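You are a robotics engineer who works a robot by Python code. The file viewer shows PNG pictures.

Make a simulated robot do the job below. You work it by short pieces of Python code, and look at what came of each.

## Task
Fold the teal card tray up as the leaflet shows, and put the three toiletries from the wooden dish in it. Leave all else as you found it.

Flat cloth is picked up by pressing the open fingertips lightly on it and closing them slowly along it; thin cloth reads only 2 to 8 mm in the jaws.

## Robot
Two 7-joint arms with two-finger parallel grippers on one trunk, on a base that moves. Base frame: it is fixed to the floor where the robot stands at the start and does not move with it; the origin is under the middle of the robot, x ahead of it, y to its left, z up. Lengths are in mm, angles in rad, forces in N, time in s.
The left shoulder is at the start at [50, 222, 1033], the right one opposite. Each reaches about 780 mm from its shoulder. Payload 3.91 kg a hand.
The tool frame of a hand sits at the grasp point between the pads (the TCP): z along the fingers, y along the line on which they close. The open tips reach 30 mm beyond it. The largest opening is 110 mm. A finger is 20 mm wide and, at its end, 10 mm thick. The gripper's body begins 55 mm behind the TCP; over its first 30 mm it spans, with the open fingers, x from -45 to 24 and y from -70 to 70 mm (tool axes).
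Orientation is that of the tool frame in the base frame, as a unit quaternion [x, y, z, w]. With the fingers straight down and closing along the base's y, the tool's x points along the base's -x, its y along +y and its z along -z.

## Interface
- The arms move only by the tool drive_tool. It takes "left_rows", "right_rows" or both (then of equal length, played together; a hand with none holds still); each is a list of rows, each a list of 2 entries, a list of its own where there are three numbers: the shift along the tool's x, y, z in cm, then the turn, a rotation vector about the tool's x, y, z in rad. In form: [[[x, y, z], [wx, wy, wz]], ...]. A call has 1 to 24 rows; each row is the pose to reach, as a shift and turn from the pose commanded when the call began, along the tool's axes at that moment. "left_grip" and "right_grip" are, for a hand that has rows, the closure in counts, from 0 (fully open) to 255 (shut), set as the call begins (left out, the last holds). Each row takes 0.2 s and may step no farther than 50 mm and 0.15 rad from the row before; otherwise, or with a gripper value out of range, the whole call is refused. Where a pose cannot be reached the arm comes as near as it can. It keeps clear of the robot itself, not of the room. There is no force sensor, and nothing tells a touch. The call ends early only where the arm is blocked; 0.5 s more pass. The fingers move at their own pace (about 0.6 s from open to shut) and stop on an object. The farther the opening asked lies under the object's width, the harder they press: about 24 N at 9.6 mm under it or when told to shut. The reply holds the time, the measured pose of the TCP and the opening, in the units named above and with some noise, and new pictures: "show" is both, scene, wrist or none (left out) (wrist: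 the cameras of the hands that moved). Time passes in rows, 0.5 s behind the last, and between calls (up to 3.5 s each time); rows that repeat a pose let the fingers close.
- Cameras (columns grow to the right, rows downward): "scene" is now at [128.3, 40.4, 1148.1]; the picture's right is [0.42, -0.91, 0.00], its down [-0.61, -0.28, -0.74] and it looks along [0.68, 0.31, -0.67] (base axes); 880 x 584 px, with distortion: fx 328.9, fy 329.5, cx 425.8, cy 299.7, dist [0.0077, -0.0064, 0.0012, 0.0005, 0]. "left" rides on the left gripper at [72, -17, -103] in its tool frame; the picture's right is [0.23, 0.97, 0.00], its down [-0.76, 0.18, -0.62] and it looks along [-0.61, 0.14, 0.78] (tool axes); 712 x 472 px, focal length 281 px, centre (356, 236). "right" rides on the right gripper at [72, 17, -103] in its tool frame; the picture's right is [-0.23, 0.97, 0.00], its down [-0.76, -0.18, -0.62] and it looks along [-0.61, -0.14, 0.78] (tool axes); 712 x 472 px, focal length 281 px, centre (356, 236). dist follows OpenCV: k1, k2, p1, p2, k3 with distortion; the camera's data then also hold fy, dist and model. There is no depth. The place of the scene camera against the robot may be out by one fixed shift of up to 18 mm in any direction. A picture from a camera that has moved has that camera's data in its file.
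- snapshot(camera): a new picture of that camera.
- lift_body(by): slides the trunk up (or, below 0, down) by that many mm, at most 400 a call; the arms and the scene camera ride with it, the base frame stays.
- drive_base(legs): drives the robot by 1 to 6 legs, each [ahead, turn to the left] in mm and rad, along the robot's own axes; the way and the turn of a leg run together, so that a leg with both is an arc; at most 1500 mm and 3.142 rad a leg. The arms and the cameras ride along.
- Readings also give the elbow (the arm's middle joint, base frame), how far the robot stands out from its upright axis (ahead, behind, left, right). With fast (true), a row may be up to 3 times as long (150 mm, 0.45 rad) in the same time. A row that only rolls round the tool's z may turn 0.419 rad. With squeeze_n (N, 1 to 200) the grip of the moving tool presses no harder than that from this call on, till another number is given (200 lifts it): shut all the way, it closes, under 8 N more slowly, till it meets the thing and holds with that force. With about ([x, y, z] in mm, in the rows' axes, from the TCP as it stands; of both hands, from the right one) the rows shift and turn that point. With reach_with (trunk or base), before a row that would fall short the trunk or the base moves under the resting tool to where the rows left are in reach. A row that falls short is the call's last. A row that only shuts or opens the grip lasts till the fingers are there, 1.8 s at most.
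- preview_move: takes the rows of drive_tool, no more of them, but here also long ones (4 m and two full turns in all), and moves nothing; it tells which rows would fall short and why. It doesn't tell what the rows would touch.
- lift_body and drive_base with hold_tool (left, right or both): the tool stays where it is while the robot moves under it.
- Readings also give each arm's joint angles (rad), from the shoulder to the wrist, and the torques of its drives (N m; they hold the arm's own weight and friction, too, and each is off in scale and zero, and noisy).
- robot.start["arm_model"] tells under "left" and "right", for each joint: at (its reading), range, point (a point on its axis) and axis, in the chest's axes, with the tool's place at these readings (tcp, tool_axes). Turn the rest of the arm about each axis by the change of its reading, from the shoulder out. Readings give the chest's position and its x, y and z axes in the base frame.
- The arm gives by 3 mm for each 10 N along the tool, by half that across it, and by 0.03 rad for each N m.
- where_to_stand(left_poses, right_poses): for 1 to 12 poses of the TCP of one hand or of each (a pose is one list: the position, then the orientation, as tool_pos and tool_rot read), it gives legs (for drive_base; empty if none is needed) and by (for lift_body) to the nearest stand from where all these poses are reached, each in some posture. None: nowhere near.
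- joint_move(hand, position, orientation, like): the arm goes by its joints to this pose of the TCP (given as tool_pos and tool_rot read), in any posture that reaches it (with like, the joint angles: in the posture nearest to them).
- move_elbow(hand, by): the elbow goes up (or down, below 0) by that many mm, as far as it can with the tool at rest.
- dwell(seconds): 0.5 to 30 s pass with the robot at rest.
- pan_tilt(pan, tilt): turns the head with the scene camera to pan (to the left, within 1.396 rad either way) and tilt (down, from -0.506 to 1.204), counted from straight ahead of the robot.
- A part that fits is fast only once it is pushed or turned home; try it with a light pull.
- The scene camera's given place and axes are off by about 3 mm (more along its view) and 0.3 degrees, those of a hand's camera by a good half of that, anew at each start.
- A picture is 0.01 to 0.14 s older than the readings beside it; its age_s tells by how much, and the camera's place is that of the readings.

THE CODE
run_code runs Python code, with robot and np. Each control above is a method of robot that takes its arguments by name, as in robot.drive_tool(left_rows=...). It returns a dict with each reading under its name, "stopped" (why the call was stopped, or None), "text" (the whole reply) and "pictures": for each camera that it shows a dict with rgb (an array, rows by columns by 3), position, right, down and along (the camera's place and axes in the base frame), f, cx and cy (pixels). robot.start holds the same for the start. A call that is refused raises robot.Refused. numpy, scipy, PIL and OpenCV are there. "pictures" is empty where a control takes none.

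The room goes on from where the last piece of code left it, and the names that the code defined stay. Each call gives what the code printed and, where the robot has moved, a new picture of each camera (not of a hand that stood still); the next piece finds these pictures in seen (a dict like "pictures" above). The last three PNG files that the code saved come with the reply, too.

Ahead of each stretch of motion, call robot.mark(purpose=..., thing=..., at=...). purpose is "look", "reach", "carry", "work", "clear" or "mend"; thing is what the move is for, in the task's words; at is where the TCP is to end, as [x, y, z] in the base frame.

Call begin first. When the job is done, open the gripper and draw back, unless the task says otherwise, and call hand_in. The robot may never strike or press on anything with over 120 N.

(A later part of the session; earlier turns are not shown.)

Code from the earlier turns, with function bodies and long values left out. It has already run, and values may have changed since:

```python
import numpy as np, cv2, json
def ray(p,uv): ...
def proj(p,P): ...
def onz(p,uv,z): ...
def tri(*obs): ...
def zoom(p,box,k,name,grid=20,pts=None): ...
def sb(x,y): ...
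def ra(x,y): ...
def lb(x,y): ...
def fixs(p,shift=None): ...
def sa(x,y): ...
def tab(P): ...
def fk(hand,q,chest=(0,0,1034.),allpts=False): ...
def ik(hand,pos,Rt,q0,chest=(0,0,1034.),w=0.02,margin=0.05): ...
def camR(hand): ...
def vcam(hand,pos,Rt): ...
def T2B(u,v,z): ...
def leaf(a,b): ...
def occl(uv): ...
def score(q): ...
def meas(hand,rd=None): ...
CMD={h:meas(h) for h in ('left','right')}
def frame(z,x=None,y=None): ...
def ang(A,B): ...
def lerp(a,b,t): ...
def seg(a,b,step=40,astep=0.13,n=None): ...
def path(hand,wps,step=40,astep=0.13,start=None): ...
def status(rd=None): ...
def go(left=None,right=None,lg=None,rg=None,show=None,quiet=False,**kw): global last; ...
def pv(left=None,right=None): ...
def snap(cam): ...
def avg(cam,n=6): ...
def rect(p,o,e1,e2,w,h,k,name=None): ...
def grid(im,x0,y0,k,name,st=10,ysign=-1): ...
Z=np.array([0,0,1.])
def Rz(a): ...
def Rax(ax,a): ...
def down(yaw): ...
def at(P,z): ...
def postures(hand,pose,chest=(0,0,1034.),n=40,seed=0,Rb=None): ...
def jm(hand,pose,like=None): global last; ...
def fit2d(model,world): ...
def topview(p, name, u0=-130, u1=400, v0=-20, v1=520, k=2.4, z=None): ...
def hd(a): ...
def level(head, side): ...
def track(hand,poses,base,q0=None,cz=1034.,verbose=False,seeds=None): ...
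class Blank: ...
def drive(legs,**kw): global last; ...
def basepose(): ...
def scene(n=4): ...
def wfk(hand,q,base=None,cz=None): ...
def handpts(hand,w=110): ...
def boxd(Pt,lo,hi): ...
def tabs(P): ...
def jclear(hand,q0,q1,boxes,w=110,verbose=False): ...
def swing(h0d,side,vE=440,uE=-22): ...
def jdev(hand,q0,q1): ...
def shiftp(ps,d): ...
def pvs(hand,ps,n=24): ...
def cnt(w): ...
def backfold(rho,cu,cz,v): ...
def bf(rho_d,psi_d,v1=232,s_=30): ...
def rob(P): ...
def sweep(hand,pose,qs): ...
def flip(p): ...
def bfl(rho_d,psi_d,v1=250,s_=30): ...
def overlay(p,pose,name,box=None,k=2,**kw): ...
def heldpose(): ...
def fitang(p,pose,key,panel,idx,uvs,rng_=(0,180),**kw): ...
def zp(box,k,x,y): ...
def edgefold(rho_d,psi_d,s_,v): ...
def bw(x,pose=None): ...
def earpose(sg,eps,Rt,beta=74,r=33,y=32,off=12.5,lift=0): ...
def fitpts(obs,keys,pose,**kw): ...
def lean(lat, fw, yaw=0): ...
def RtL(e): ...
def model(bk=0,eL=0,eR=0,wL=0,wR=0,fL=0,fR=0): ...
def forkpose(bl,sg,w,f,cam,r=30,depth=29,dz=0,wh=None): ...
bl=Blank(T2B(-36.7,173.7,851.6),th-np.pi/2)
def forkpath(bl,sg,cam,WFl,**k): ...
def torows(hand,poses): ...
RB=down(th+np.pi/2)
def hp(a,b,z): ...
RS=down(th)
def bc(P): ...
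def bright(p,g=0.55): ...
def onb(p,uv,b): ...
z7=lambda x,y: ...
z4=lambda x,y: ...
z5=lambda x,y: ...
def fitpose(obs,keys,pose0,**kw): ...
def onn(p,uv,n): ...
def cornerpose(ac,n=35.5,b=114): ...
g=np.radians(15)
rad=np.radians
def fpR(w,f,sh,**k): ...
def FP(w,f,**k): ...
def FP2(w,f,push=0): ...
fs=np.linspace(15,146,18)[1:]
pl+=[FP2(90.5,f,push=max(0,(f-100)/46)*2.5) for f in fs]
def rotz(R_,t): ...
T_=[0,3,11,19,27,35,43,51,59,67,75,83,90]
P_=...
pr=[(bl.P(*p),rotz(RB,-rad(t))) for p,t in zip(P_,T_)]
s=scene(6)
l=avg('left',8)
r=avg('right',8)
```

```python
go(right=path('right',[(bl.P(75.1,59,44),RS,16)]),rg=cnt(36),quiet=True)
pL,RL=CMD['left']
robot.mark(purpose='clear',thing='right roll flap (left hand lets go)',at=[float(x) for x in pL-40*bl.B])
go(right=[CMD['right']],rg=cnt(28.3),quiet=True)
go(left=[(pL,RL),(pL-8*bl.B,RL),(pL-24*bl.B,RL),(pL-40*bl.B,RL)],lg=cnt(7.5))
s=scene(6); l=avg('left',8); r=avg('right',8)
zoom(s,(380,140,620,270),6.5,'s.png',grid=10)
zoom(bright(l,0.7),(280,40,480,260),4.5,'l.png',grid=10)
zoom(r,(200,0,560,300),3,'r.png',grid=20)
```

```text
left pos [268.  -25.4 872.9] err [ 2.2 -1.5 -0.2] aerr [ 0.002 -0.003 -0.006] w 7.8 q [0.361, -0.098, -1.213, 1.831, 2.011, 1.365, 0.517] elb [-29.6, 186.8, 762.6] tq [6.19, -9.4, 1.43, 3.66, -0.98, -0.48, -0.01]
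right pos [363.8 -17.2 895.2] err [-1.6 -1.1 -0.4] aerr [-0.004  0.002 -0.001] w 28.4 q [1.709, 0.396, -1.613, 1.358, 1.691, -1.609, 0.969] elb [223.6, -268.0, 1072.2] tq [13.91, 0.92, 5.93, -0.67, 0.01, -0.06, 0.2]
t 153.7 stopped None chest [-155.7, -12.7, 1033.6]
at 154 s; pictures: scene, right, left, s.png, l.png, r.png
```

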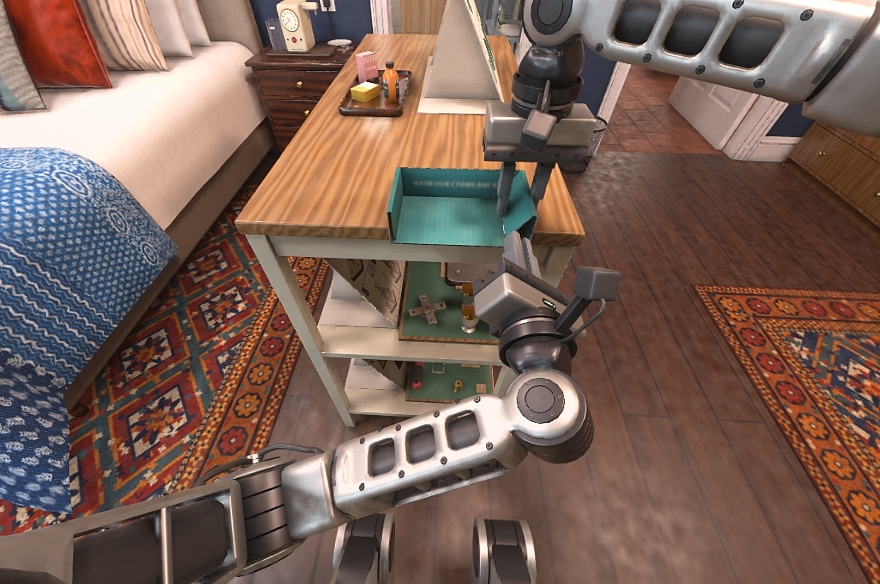

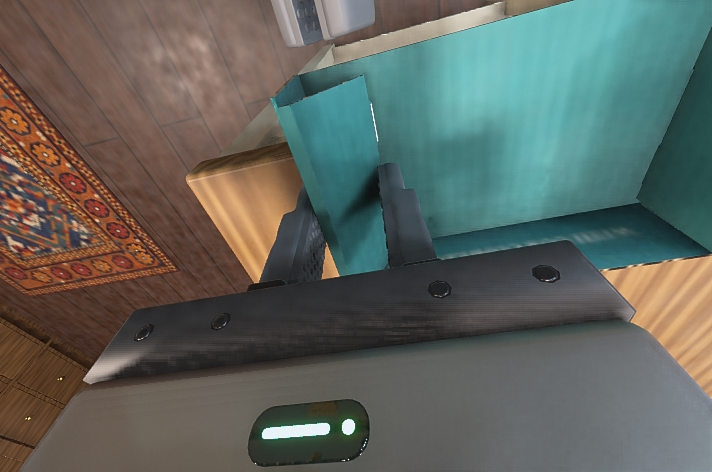

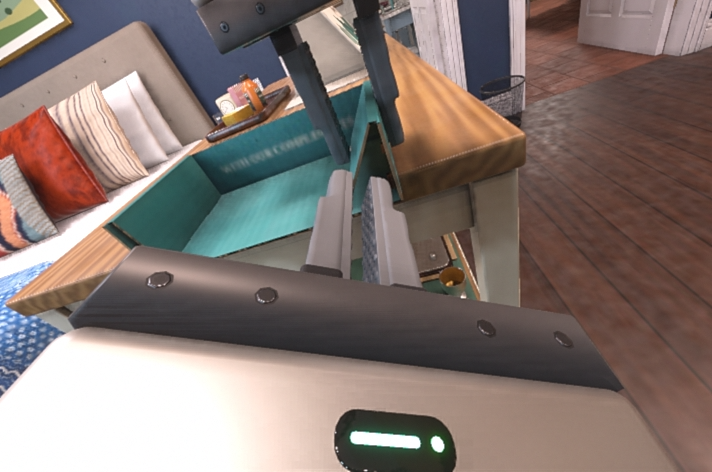

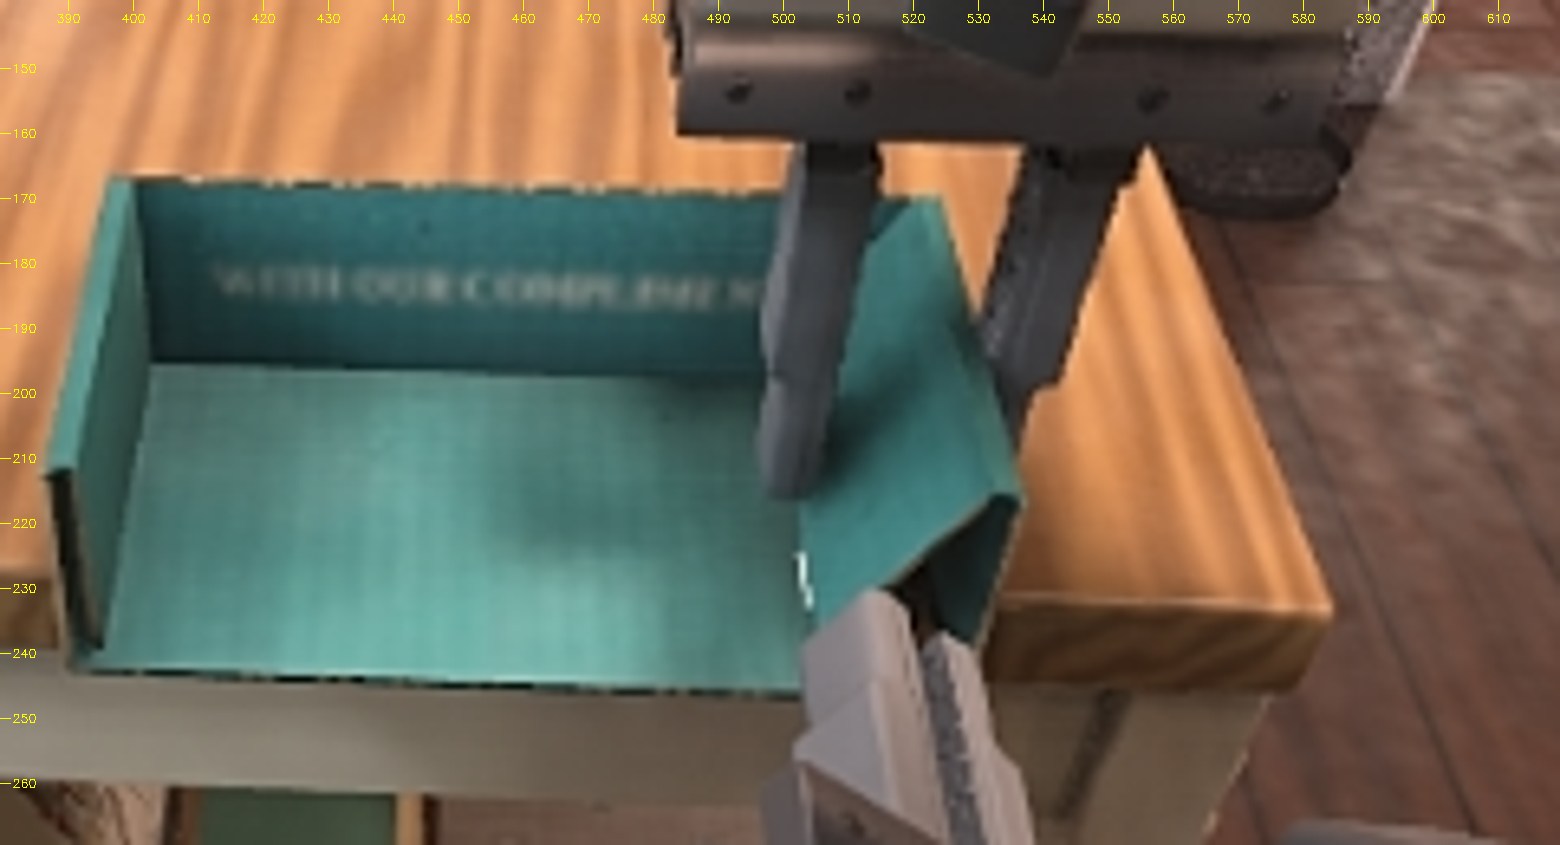

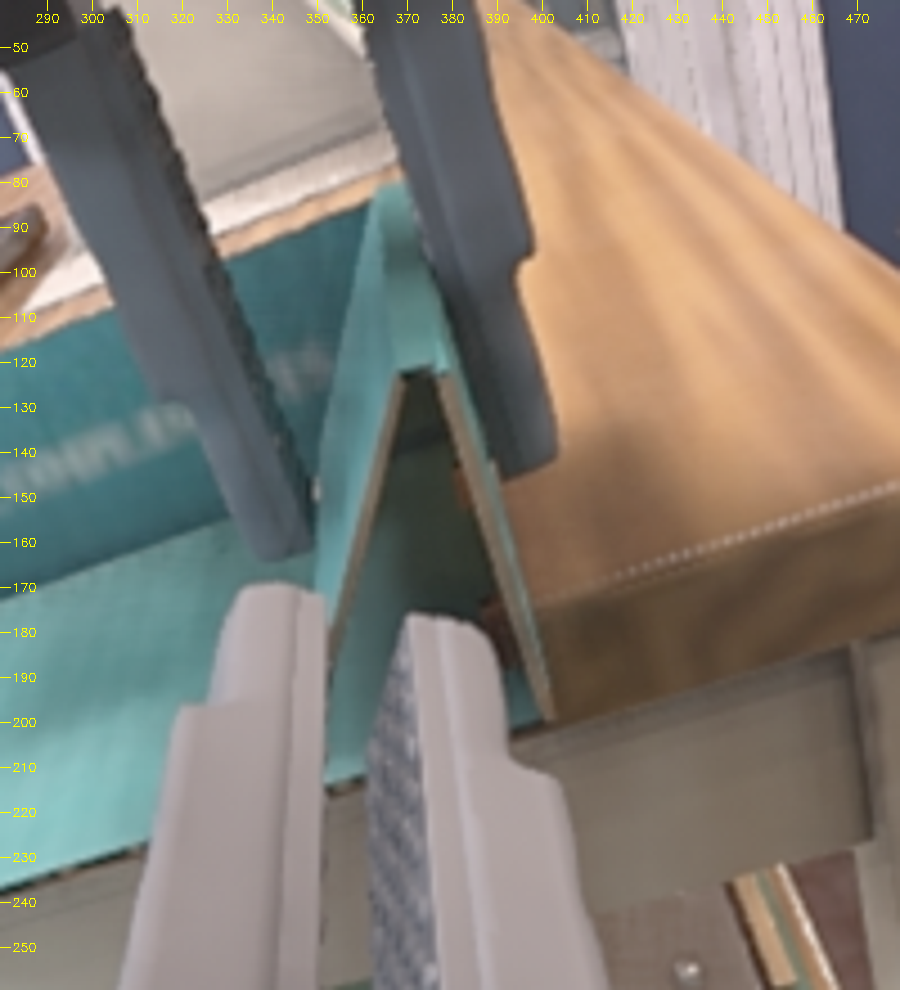

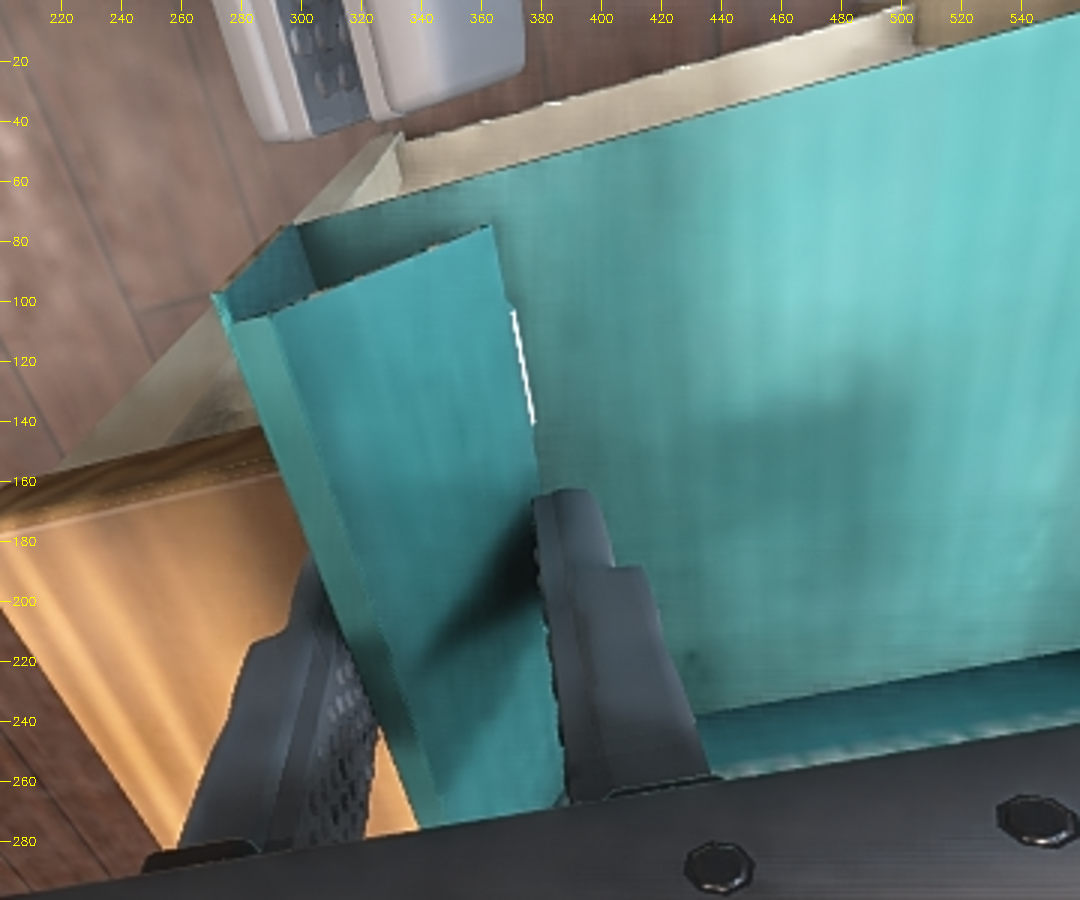

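```python
RV2=frame(bl.B,x=np.cos(g)*bl.A+np.sin(g)*Z)
pre=(bl.P(86.8,-40,24.2),RV2)
pl=seg(CMD['left'],pre,n=6)
print(pvs('left',pl+[(bl.P(86.8,0,24.2),RV2)]))
robot.mark(purpose='work',thing='right roll flap: close it against the wall',at=[float(x) for x in bl.P(86,59,36)])
go(right=[(bl.P(78,59,42),RS),(bl.P(81,59,39),RS),(bl.P(81,59,39),RS)],rg=cnt(16.5),left=pl[:3],lg=cnt(64),quiet=True)
go(right=[(bl.P(84,59,37.5),RS),(bl.P(86,59,36),RS),(bl.P(86,59,36),RS)],rg=242,left=pl[3:])
s=scene(6); l=avg('left',10); r=avg('right',10)
zoom(s,(380,140,620,270),6.5,'s.png',grid=10)
zoom(bright(l,0.7),(280,60,440,240),5.5,'l.png',grid=10)
zoom(r,(260,40,460,280),4,'r.png',grid=20)
```

```text
every row is in reach
left pos [271.4 -45.8 875.2] err [ 1.6 -1.6 -0.6] aerr [ 0.002 -0.    -0.003] w 63.9 q [0.48, -0.129, -1.302, 1.765, 2.082, 1.477, -0.15] elb [2.9, 182.8, 776.6] tq [6.18, -9.7, 2.17, 3.86, -1.01, -0.31, -0.06]
right pos [365.7 -27.7 889.8] err [-1.5 -0.9  2.2] aerr [ 0.002 -0.004 -0.001] w 6.1 q [1.696, 0.424, -1.614, 1.372, 1.681, -1.599, 0.955] elb [223.9, -276.2, 1069.8] tq [12.33, -0.1, 4.64, -0.74, -0.04, -0.2, 0.15]
t 155.8 stopped None chest [-155.9, -12.6, 1033.4]
at 156 s; pictures: scene, right, left, s.png, l.png, r.png
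```

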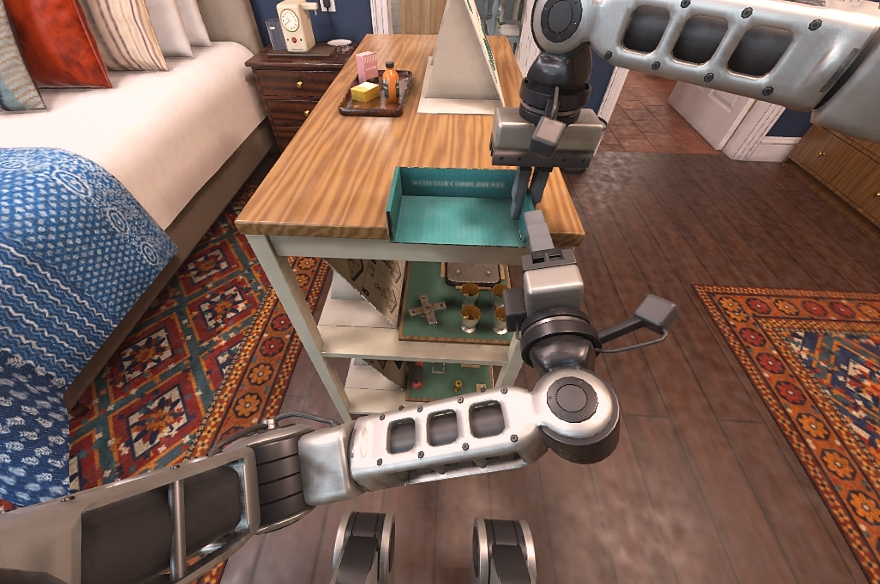

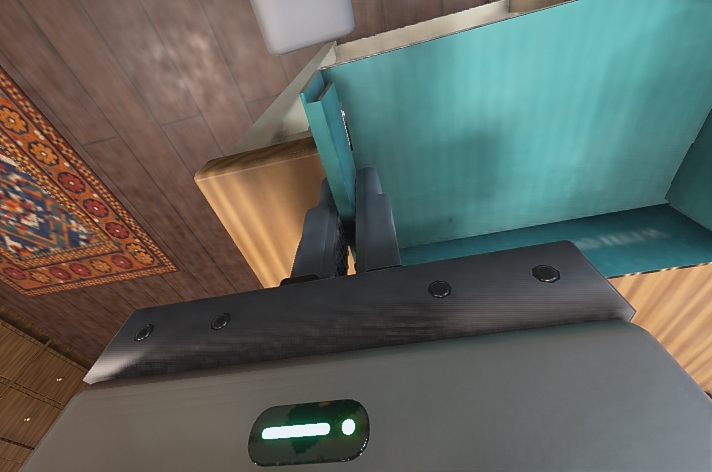

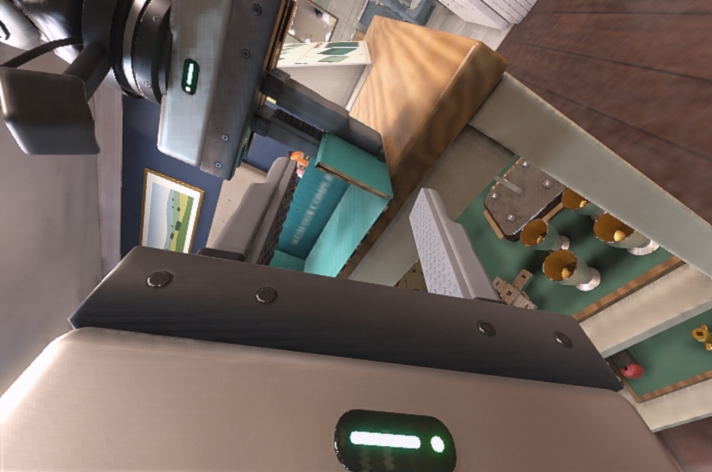

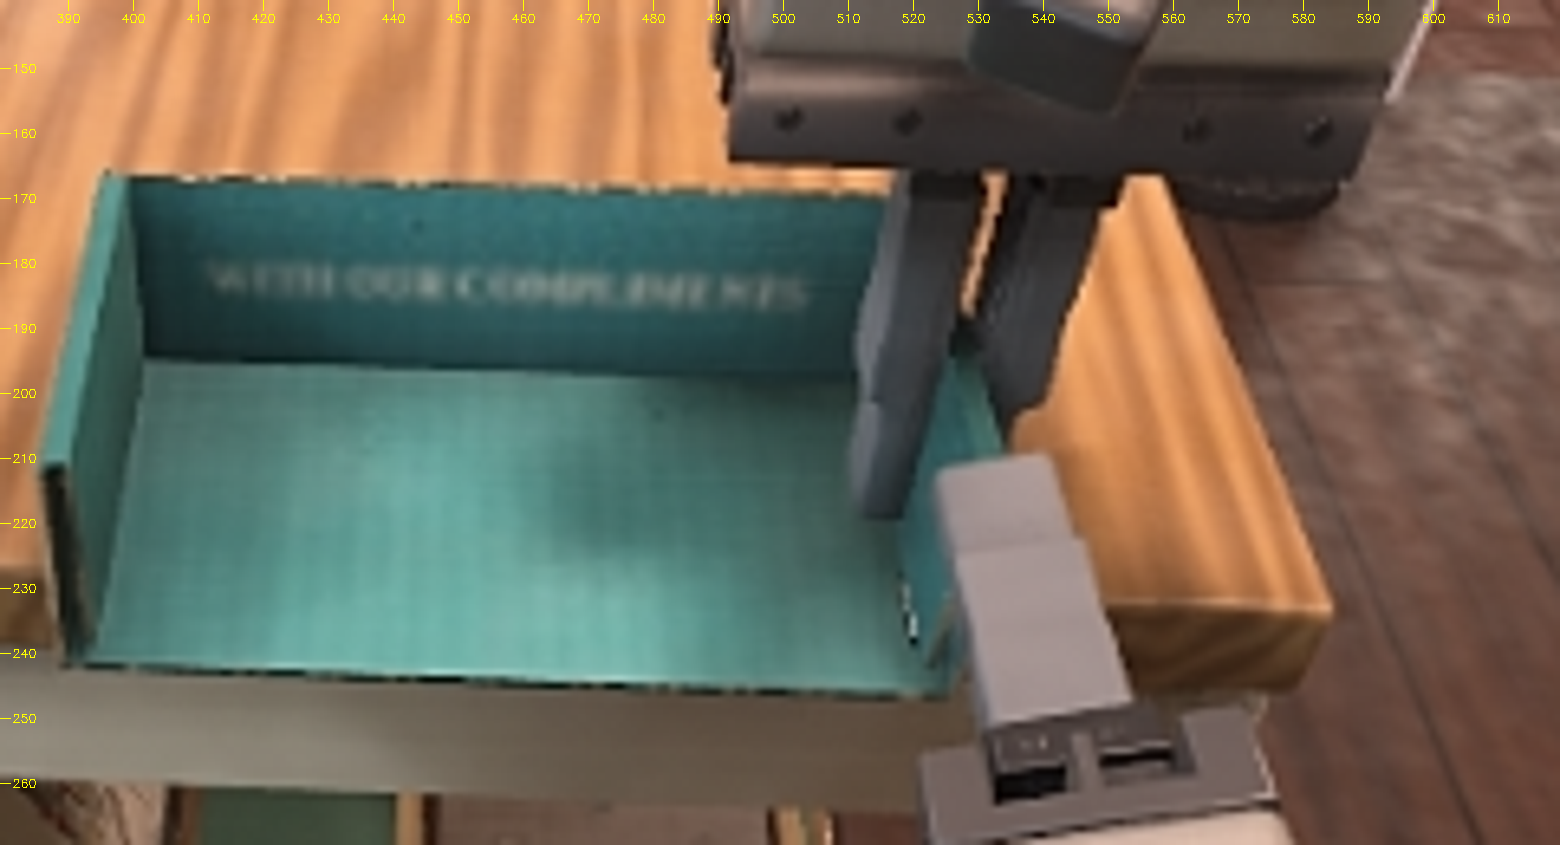

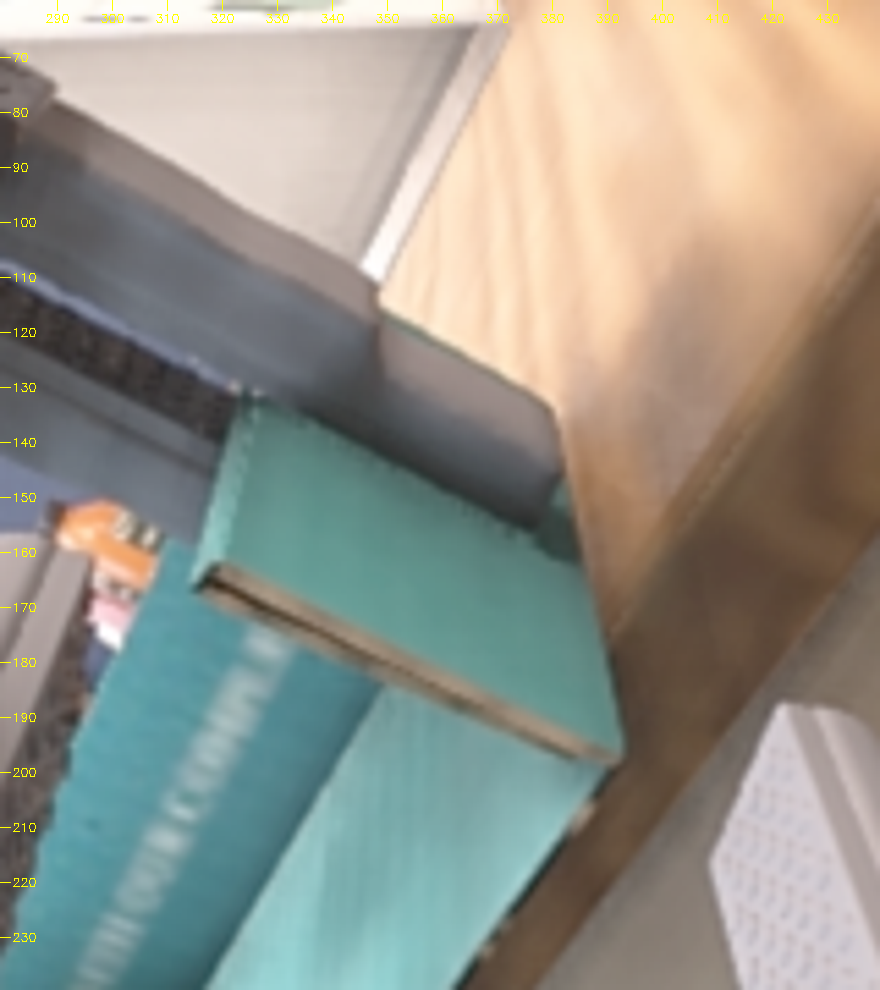

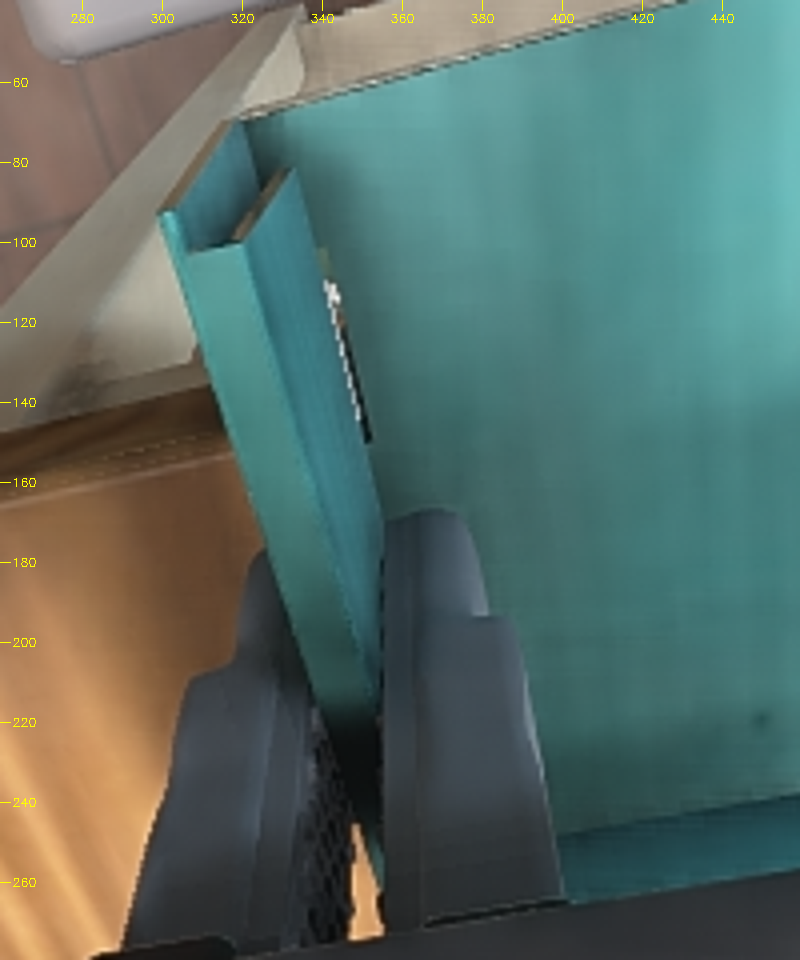

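```python
for nm,px,b in [('wallfoot',(392.3,197.5),1),('walltop',(319,163),1),('flaptop',(315,166),3.5)]:
    print(nm,onb(l,px,b).round(1))
print(onn(r,(317,70),0).round(1),onn(r,(301,92),47.3).round(1),bc(meas('right')[0]))
pin=bl.P(86.8,-0.5,23.8)
robot.mark(purpose='reach',thing='right end wall of the card tray, to press its tabs home',at=[float(x) for x in pin])
go(left=path('left',[(pin,RV2,20)]),quiet=True)
print(bc(meas('left')[0]))
robot.mark(purpose='work',thing='right roll flap: press tabs into the floor slots',at=[float(x) for x in pin])
go(left=[(pin,RV2)],lg=255,squeeze_n=24)
s=scene(6); l=avg('left',10); r=avg('right',10)
zoom(s,(480,180,580,260),10,'s.png',grid=10)
zoom(bright(l,0.7),(280,100,440,280),5.5,'l.png',grid=10)
zoom(r,(260,40,460,280),4,'r.png',grid=20)
```

```text
wallfoot [89.1  1.   0.8]
walltop [88.6  1.  47.3]
flaptop [84.8  3.5 48.3]
[89.3  2.5  0. ] [88.8  1.6 47.3] [86.631 57.339 38.2  ]
[87.543 -0.336 23.9  ]
left pos [310.2 -38.2 875.3] err [ 1.5 -0.6 -0.1] aerr [-0.005  0.    -0.002] w 47.3 q [0.541, -0.131, -1.236, 1.676, 2.143, 1.4, -0.11] elb [20.6, 185.3, 787.2] tq [7.62, -9.2, 2.11, 3.92, -1.31, -0.34, -0.09]
right pos [367.1 -27.2 890.4] err [-0.1 -0.4  2.8] aerr [ 0.006 -0.001  0.001] w 6.1 q [1.695, 0.428, -1.614, 1.377, 1.681, -1.593, 0.955] elb [222.5, -279.1, 1069.1] tq [12.87, 0.68, 4.74, -0.66, -0.16, -0.24, 0.18]
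t 157.7 stopped None chest [-155.8, -12.6, 1033.6]
at 158 s; pictures: scene, left, s.png, l.png, r.png
```

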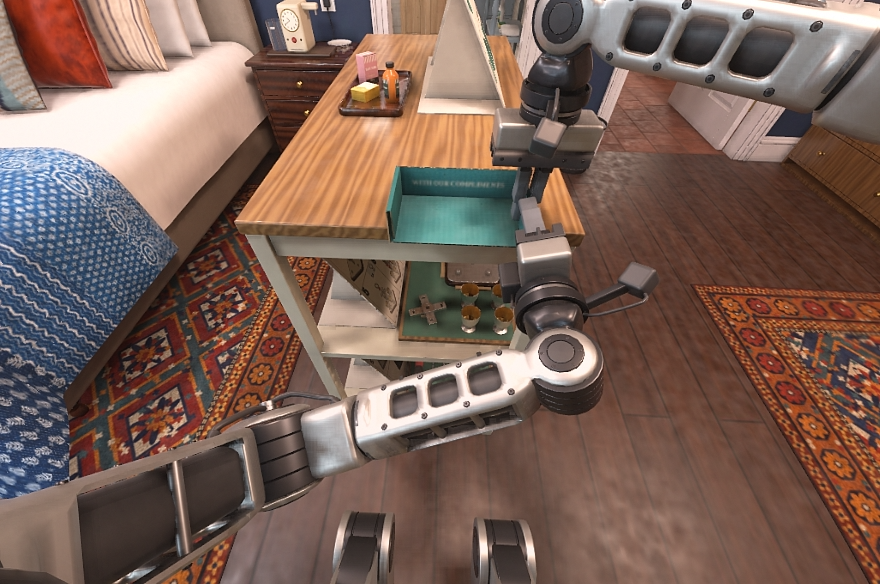

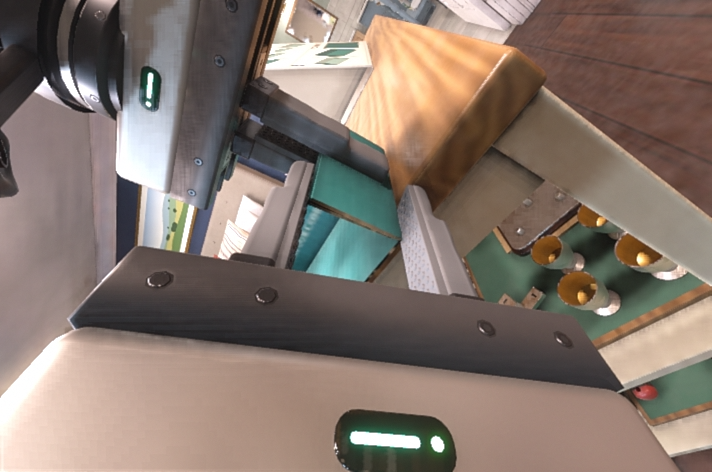

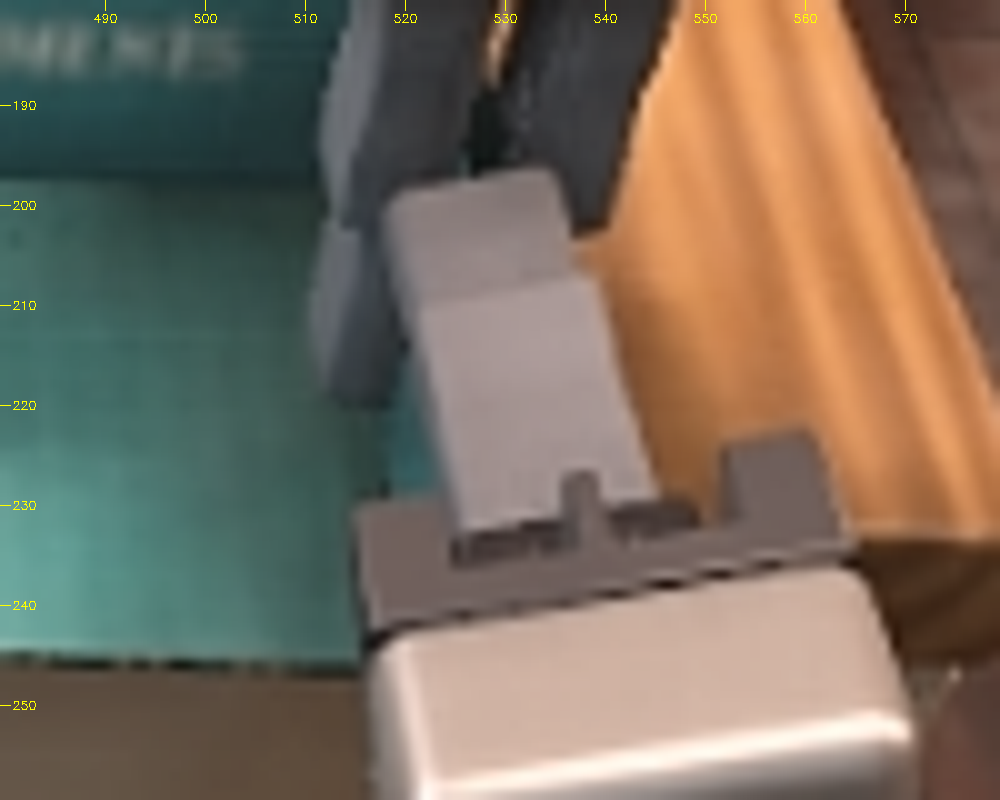

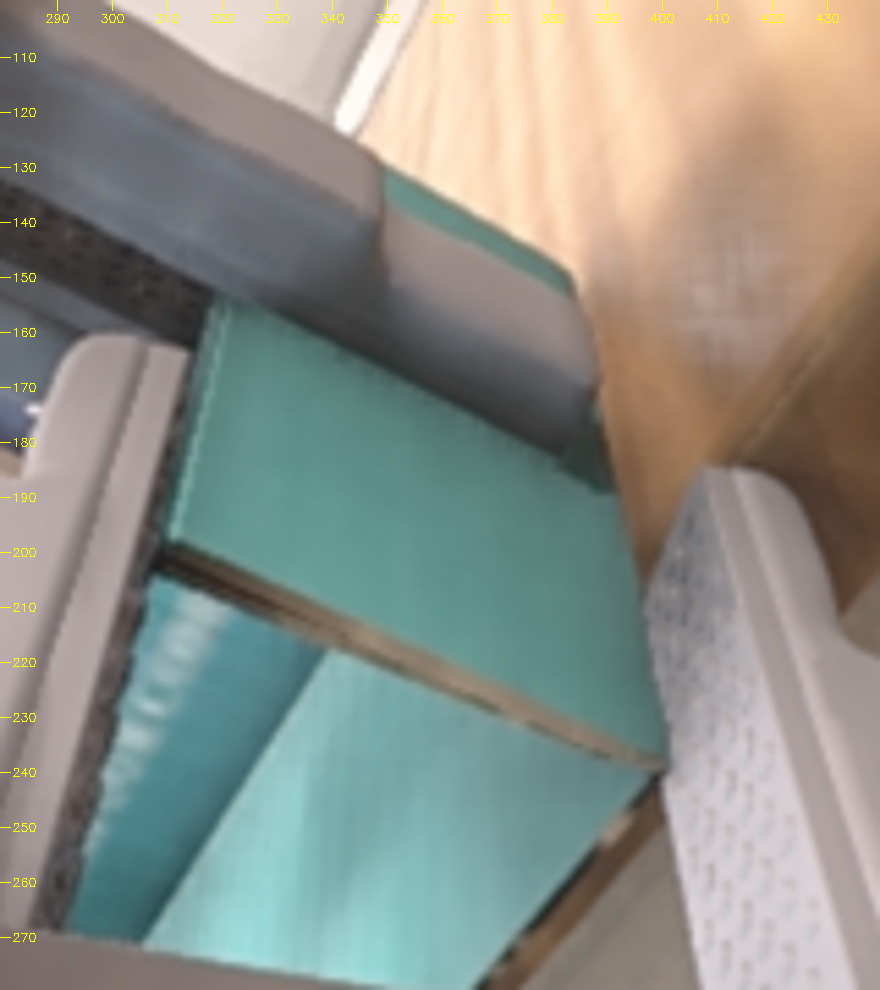

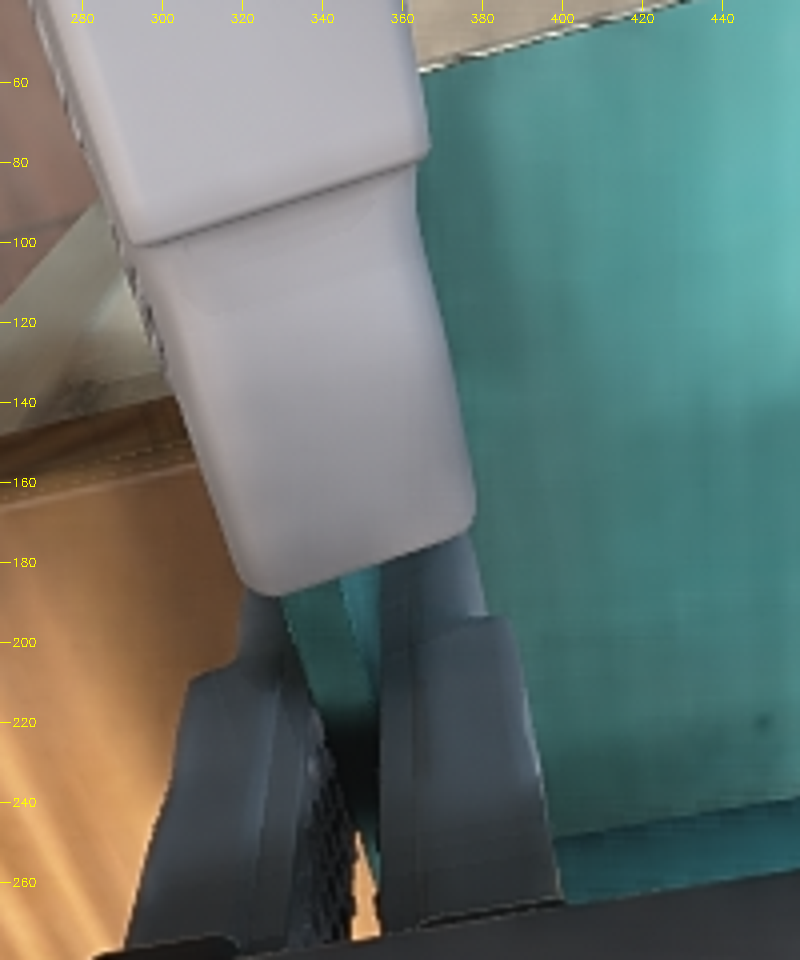

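```python
robot.mark(purpose='clear',thing='right end wall of the card tray',at=[float(x) for x in pre[0]])
go(left=[(pin,RV2)]+path('left',[(pre[0],RV2,20)]),lg=cnt(64),squeeze_n=200)
s=scene(6); l=avg('left',10); r=avg('right',10)
zoom(s,(480,180,580,260),10,'s.png',grid=10)
zoom(bright(l,0.7),(280,60,440,240),5.5,'l.png',grid=10)
zoom(r,(260,40,460,280),4,'r.png',grid=20)
```

```text
left pos [269.1 -45.9 875.7] err [-0.7 -1.7 -0.1] aerr [ 0.006  0.002 -0.002] w 64.2 q [0.469, -0.131, -1.3, 1.768, 2.073, 1.471, -0.159] elb [-0.2, 179.3, 776.9] tq [6.9, -9.86, 2.06, 3.41, -1.09, -0.3, 0.03]
right pos [367.2 -27.3 890.4] err [-0.  -0.5  2.8] aerr [ 0.004 -0.002  0.001] w 6.1 q [1.695, 0.428, -1.616, 1.375, 1.679, -1.595, 0.955] elb [222.5, -279.1, 1069.1] tq [12.7, 0.6, 4.83, -0.41, -0.09, -0.3, 0.21]
t 158.9 stopped None chest [-155.9, -12.6, 1033.6]
at 159 s; pictures: scene, left, s.png, l.png, r.png
```

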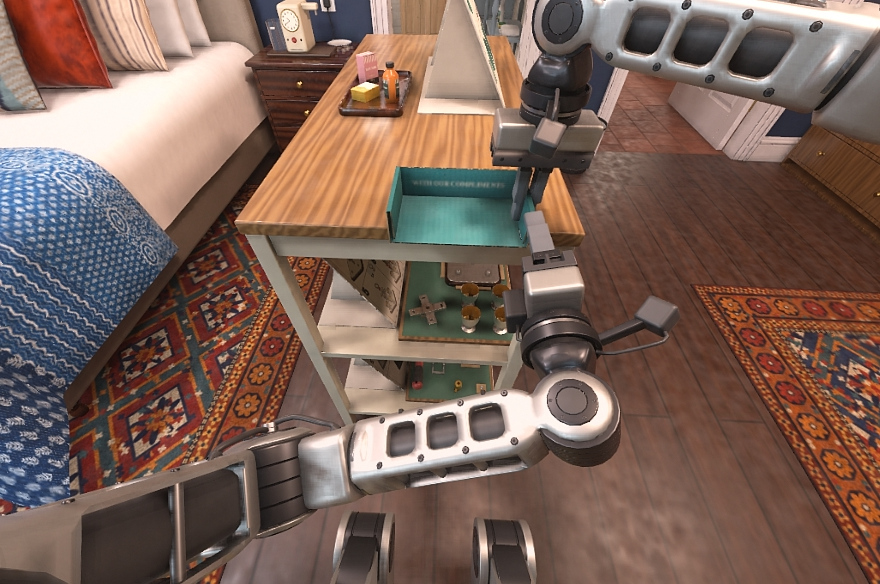

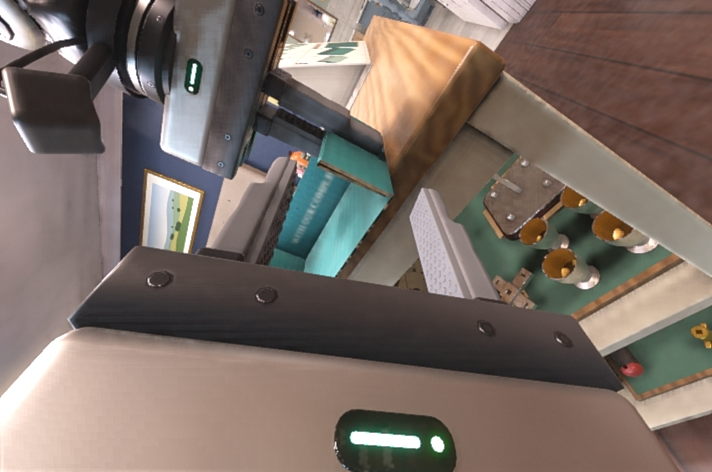

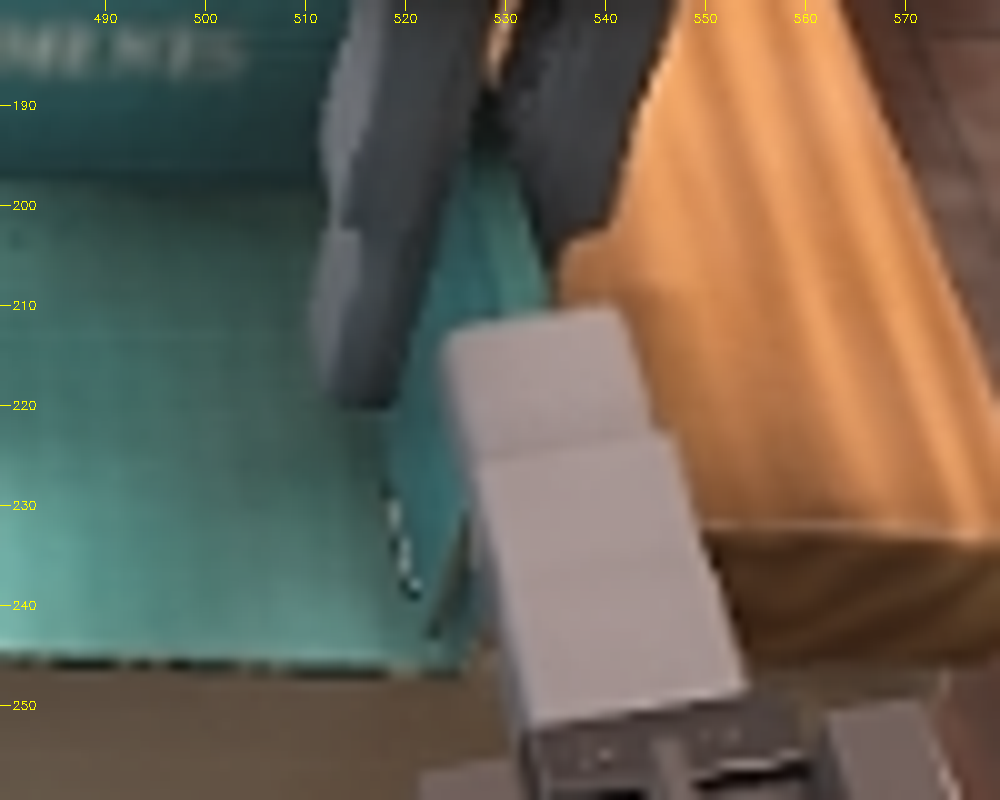

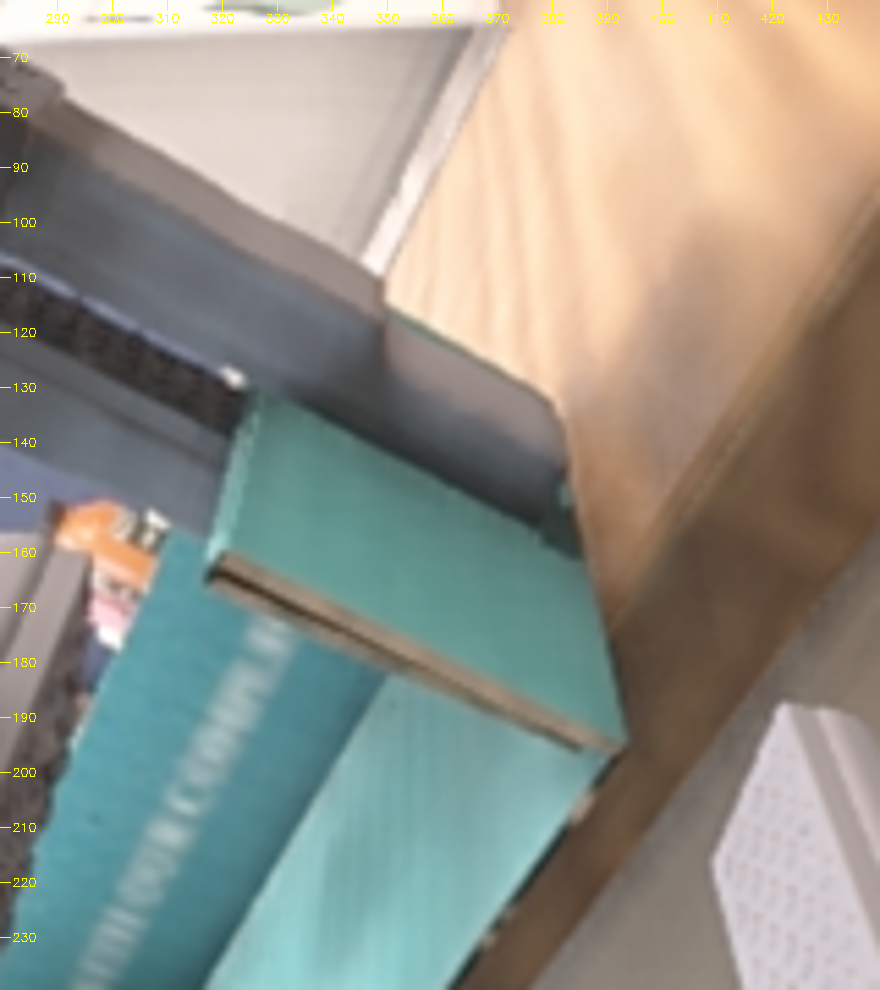

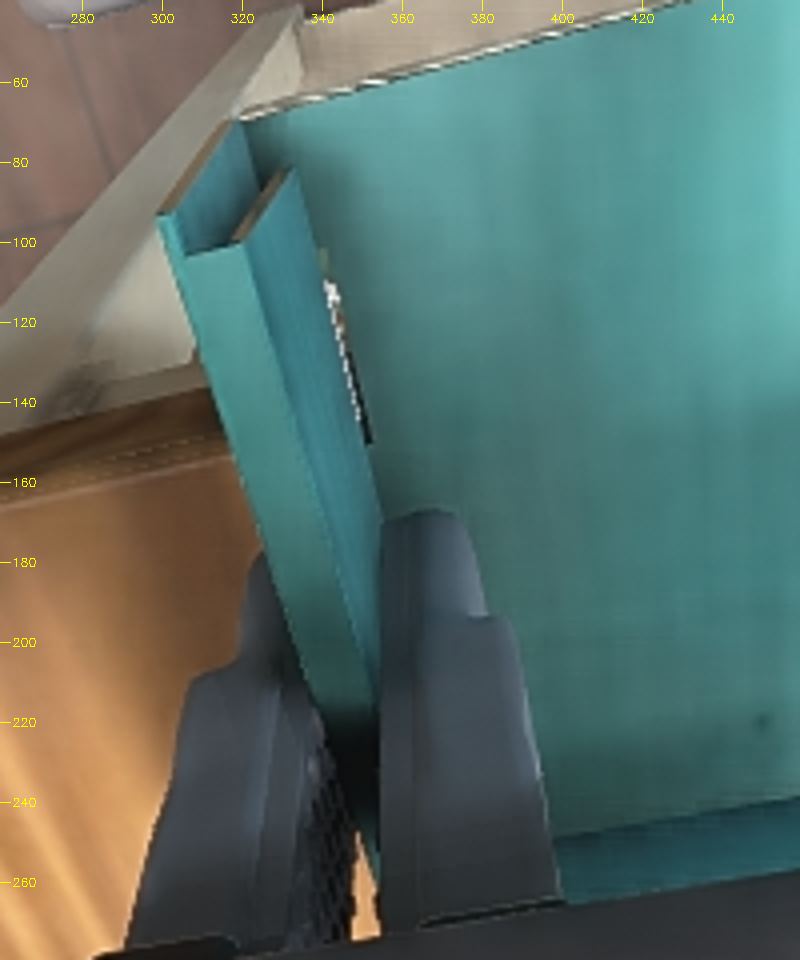

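```python
pr=[(bl.P(86,59,39.3),RS)]
pr+=path('right',[(bl.P(86,154,39.3),RS,14)],start=pr[-1])
Lpark=(T2B(-130,450,890),frame(bl.B,x=bl.A*np.cos(rad(-20))+Z*np.sin(rad(-20))))
pl=path('left',[(bl.P(60,-75,30),RV2,45),(Lpark[0],Lpark[1],45)])
print(len(pr),len(pl),pvs('right',pr+[(bl.P(86,154,110),RS)]),pvs('left',pl))
```

```text
8 9 every row is in reach left hand would fall short: row 6, 7, 8, 9 (row 6: joint 4 at its end ; short by 8.0 mm and 0.017 rad; the last pose is in reach with the trunk moved by 50.0 mm
at 159 s; pictures: scene
```

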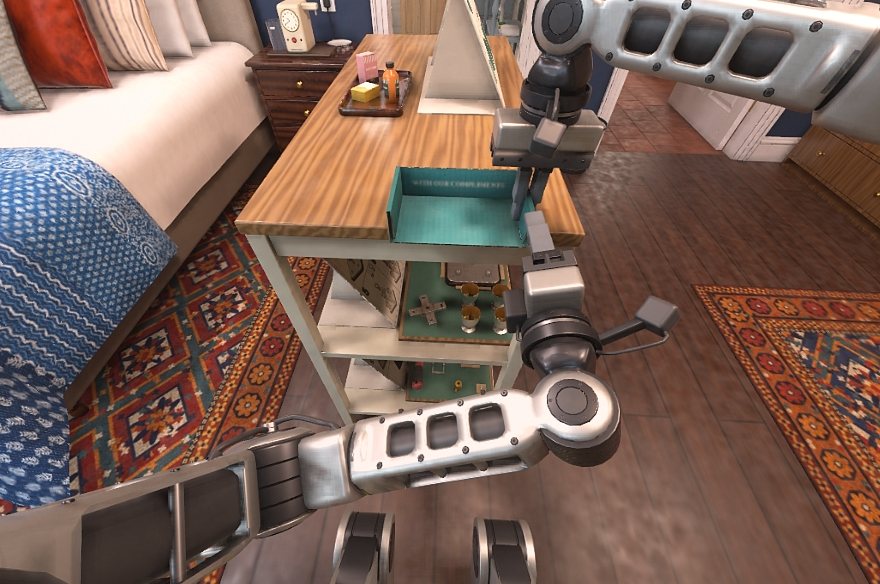

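```python
for (u,v,z,yaw) in [(-100,400,850,-25),(-90,400,860,-20),(-85,420,850,-15)]:
    Lpark=(T2B(u,v,z),Rz(rad(yaw))@RV2)
    pl=path('left',[(bl.P(55,-62,22),RV2,45),(Lpark[0],Lpark[1],45)])
    print(len(pl),pvs('left',pl))
```

```text
8 every row is in reach
8 every row is in reach
8 every row is in reach
at 159 s; pictures: scene
```

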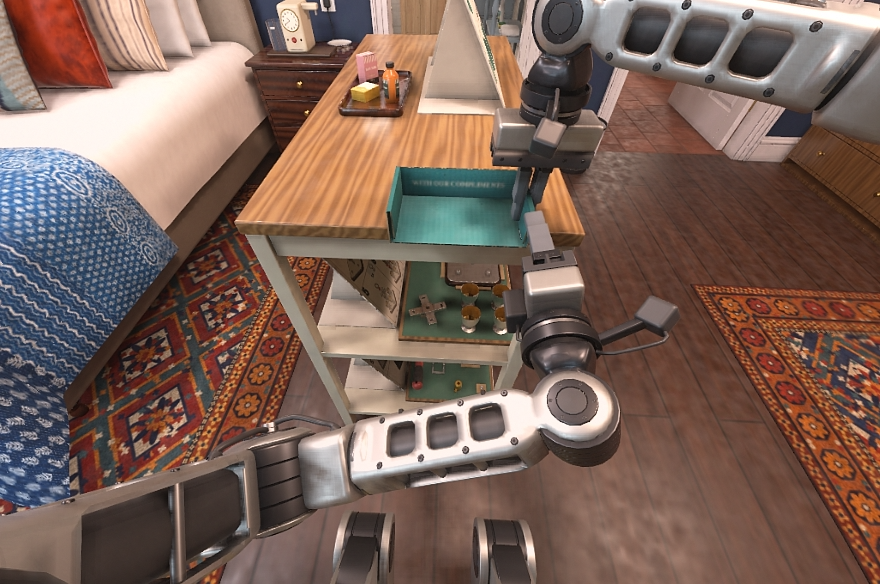

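```python
Lpark=(T2B(-90,410,860),Rz(rad(-20))@RV2)
pl=path('left',[(bl.P(55,-62,22),RV2,45),(Lpark[0],Lpark[1],45)])
robot.mark(purpose='carry',thing='card tray, fully onto the table',at=[float(x) for x in pr[-1][0]])
go(right=pr,left=pl,quiet=True)
robot.mark(purpose='clear',thing='right end wall of the card tray',at=[float(x) for x in bl.P(86,154,110)])
go(right=[CMD['right']],rg=cnt(18),squeeze_n=200)
s=scene(6); r=avg('right',10)
zoom(s,(370,110,570,230),7.5,'s.png',grid=10)
zoom(r,(260,40,460,280),4,'r.png',grid=20)
```

```text
left pos [202.7 267.7 858.9] err [ 0.4 -4.3 -1.1] aerr [0.002 0.003 0.002] w 64.2 q [0.274, 1.36, -1.03, 2.381, 2.082, 0.766, 0.726] elb [-164.4, 503.5, 962.2] tq [4.99, 8.69, 3.81, 2.93, -0.61, 0.5, -0.09]
right pos [461.8 -10.7 890.4] err [ 0.9  0.1 -0.5] aerr [-0.002 -0.002 -0.001] w 18.7 q [1.669, 0.084, -1.625, 0.59, 1.663, -1.625, 0.511] elb [223.8, -181.4, 1062.7] tq [16.62, 0.94, 3.33, -0.42, 0.02, -0.05, 0.18]
t 161.5 stopped None chest [-154.9, -13.1, 1034.2]
at 162 s; pictures: scene, right, left, s.png, r.png
```

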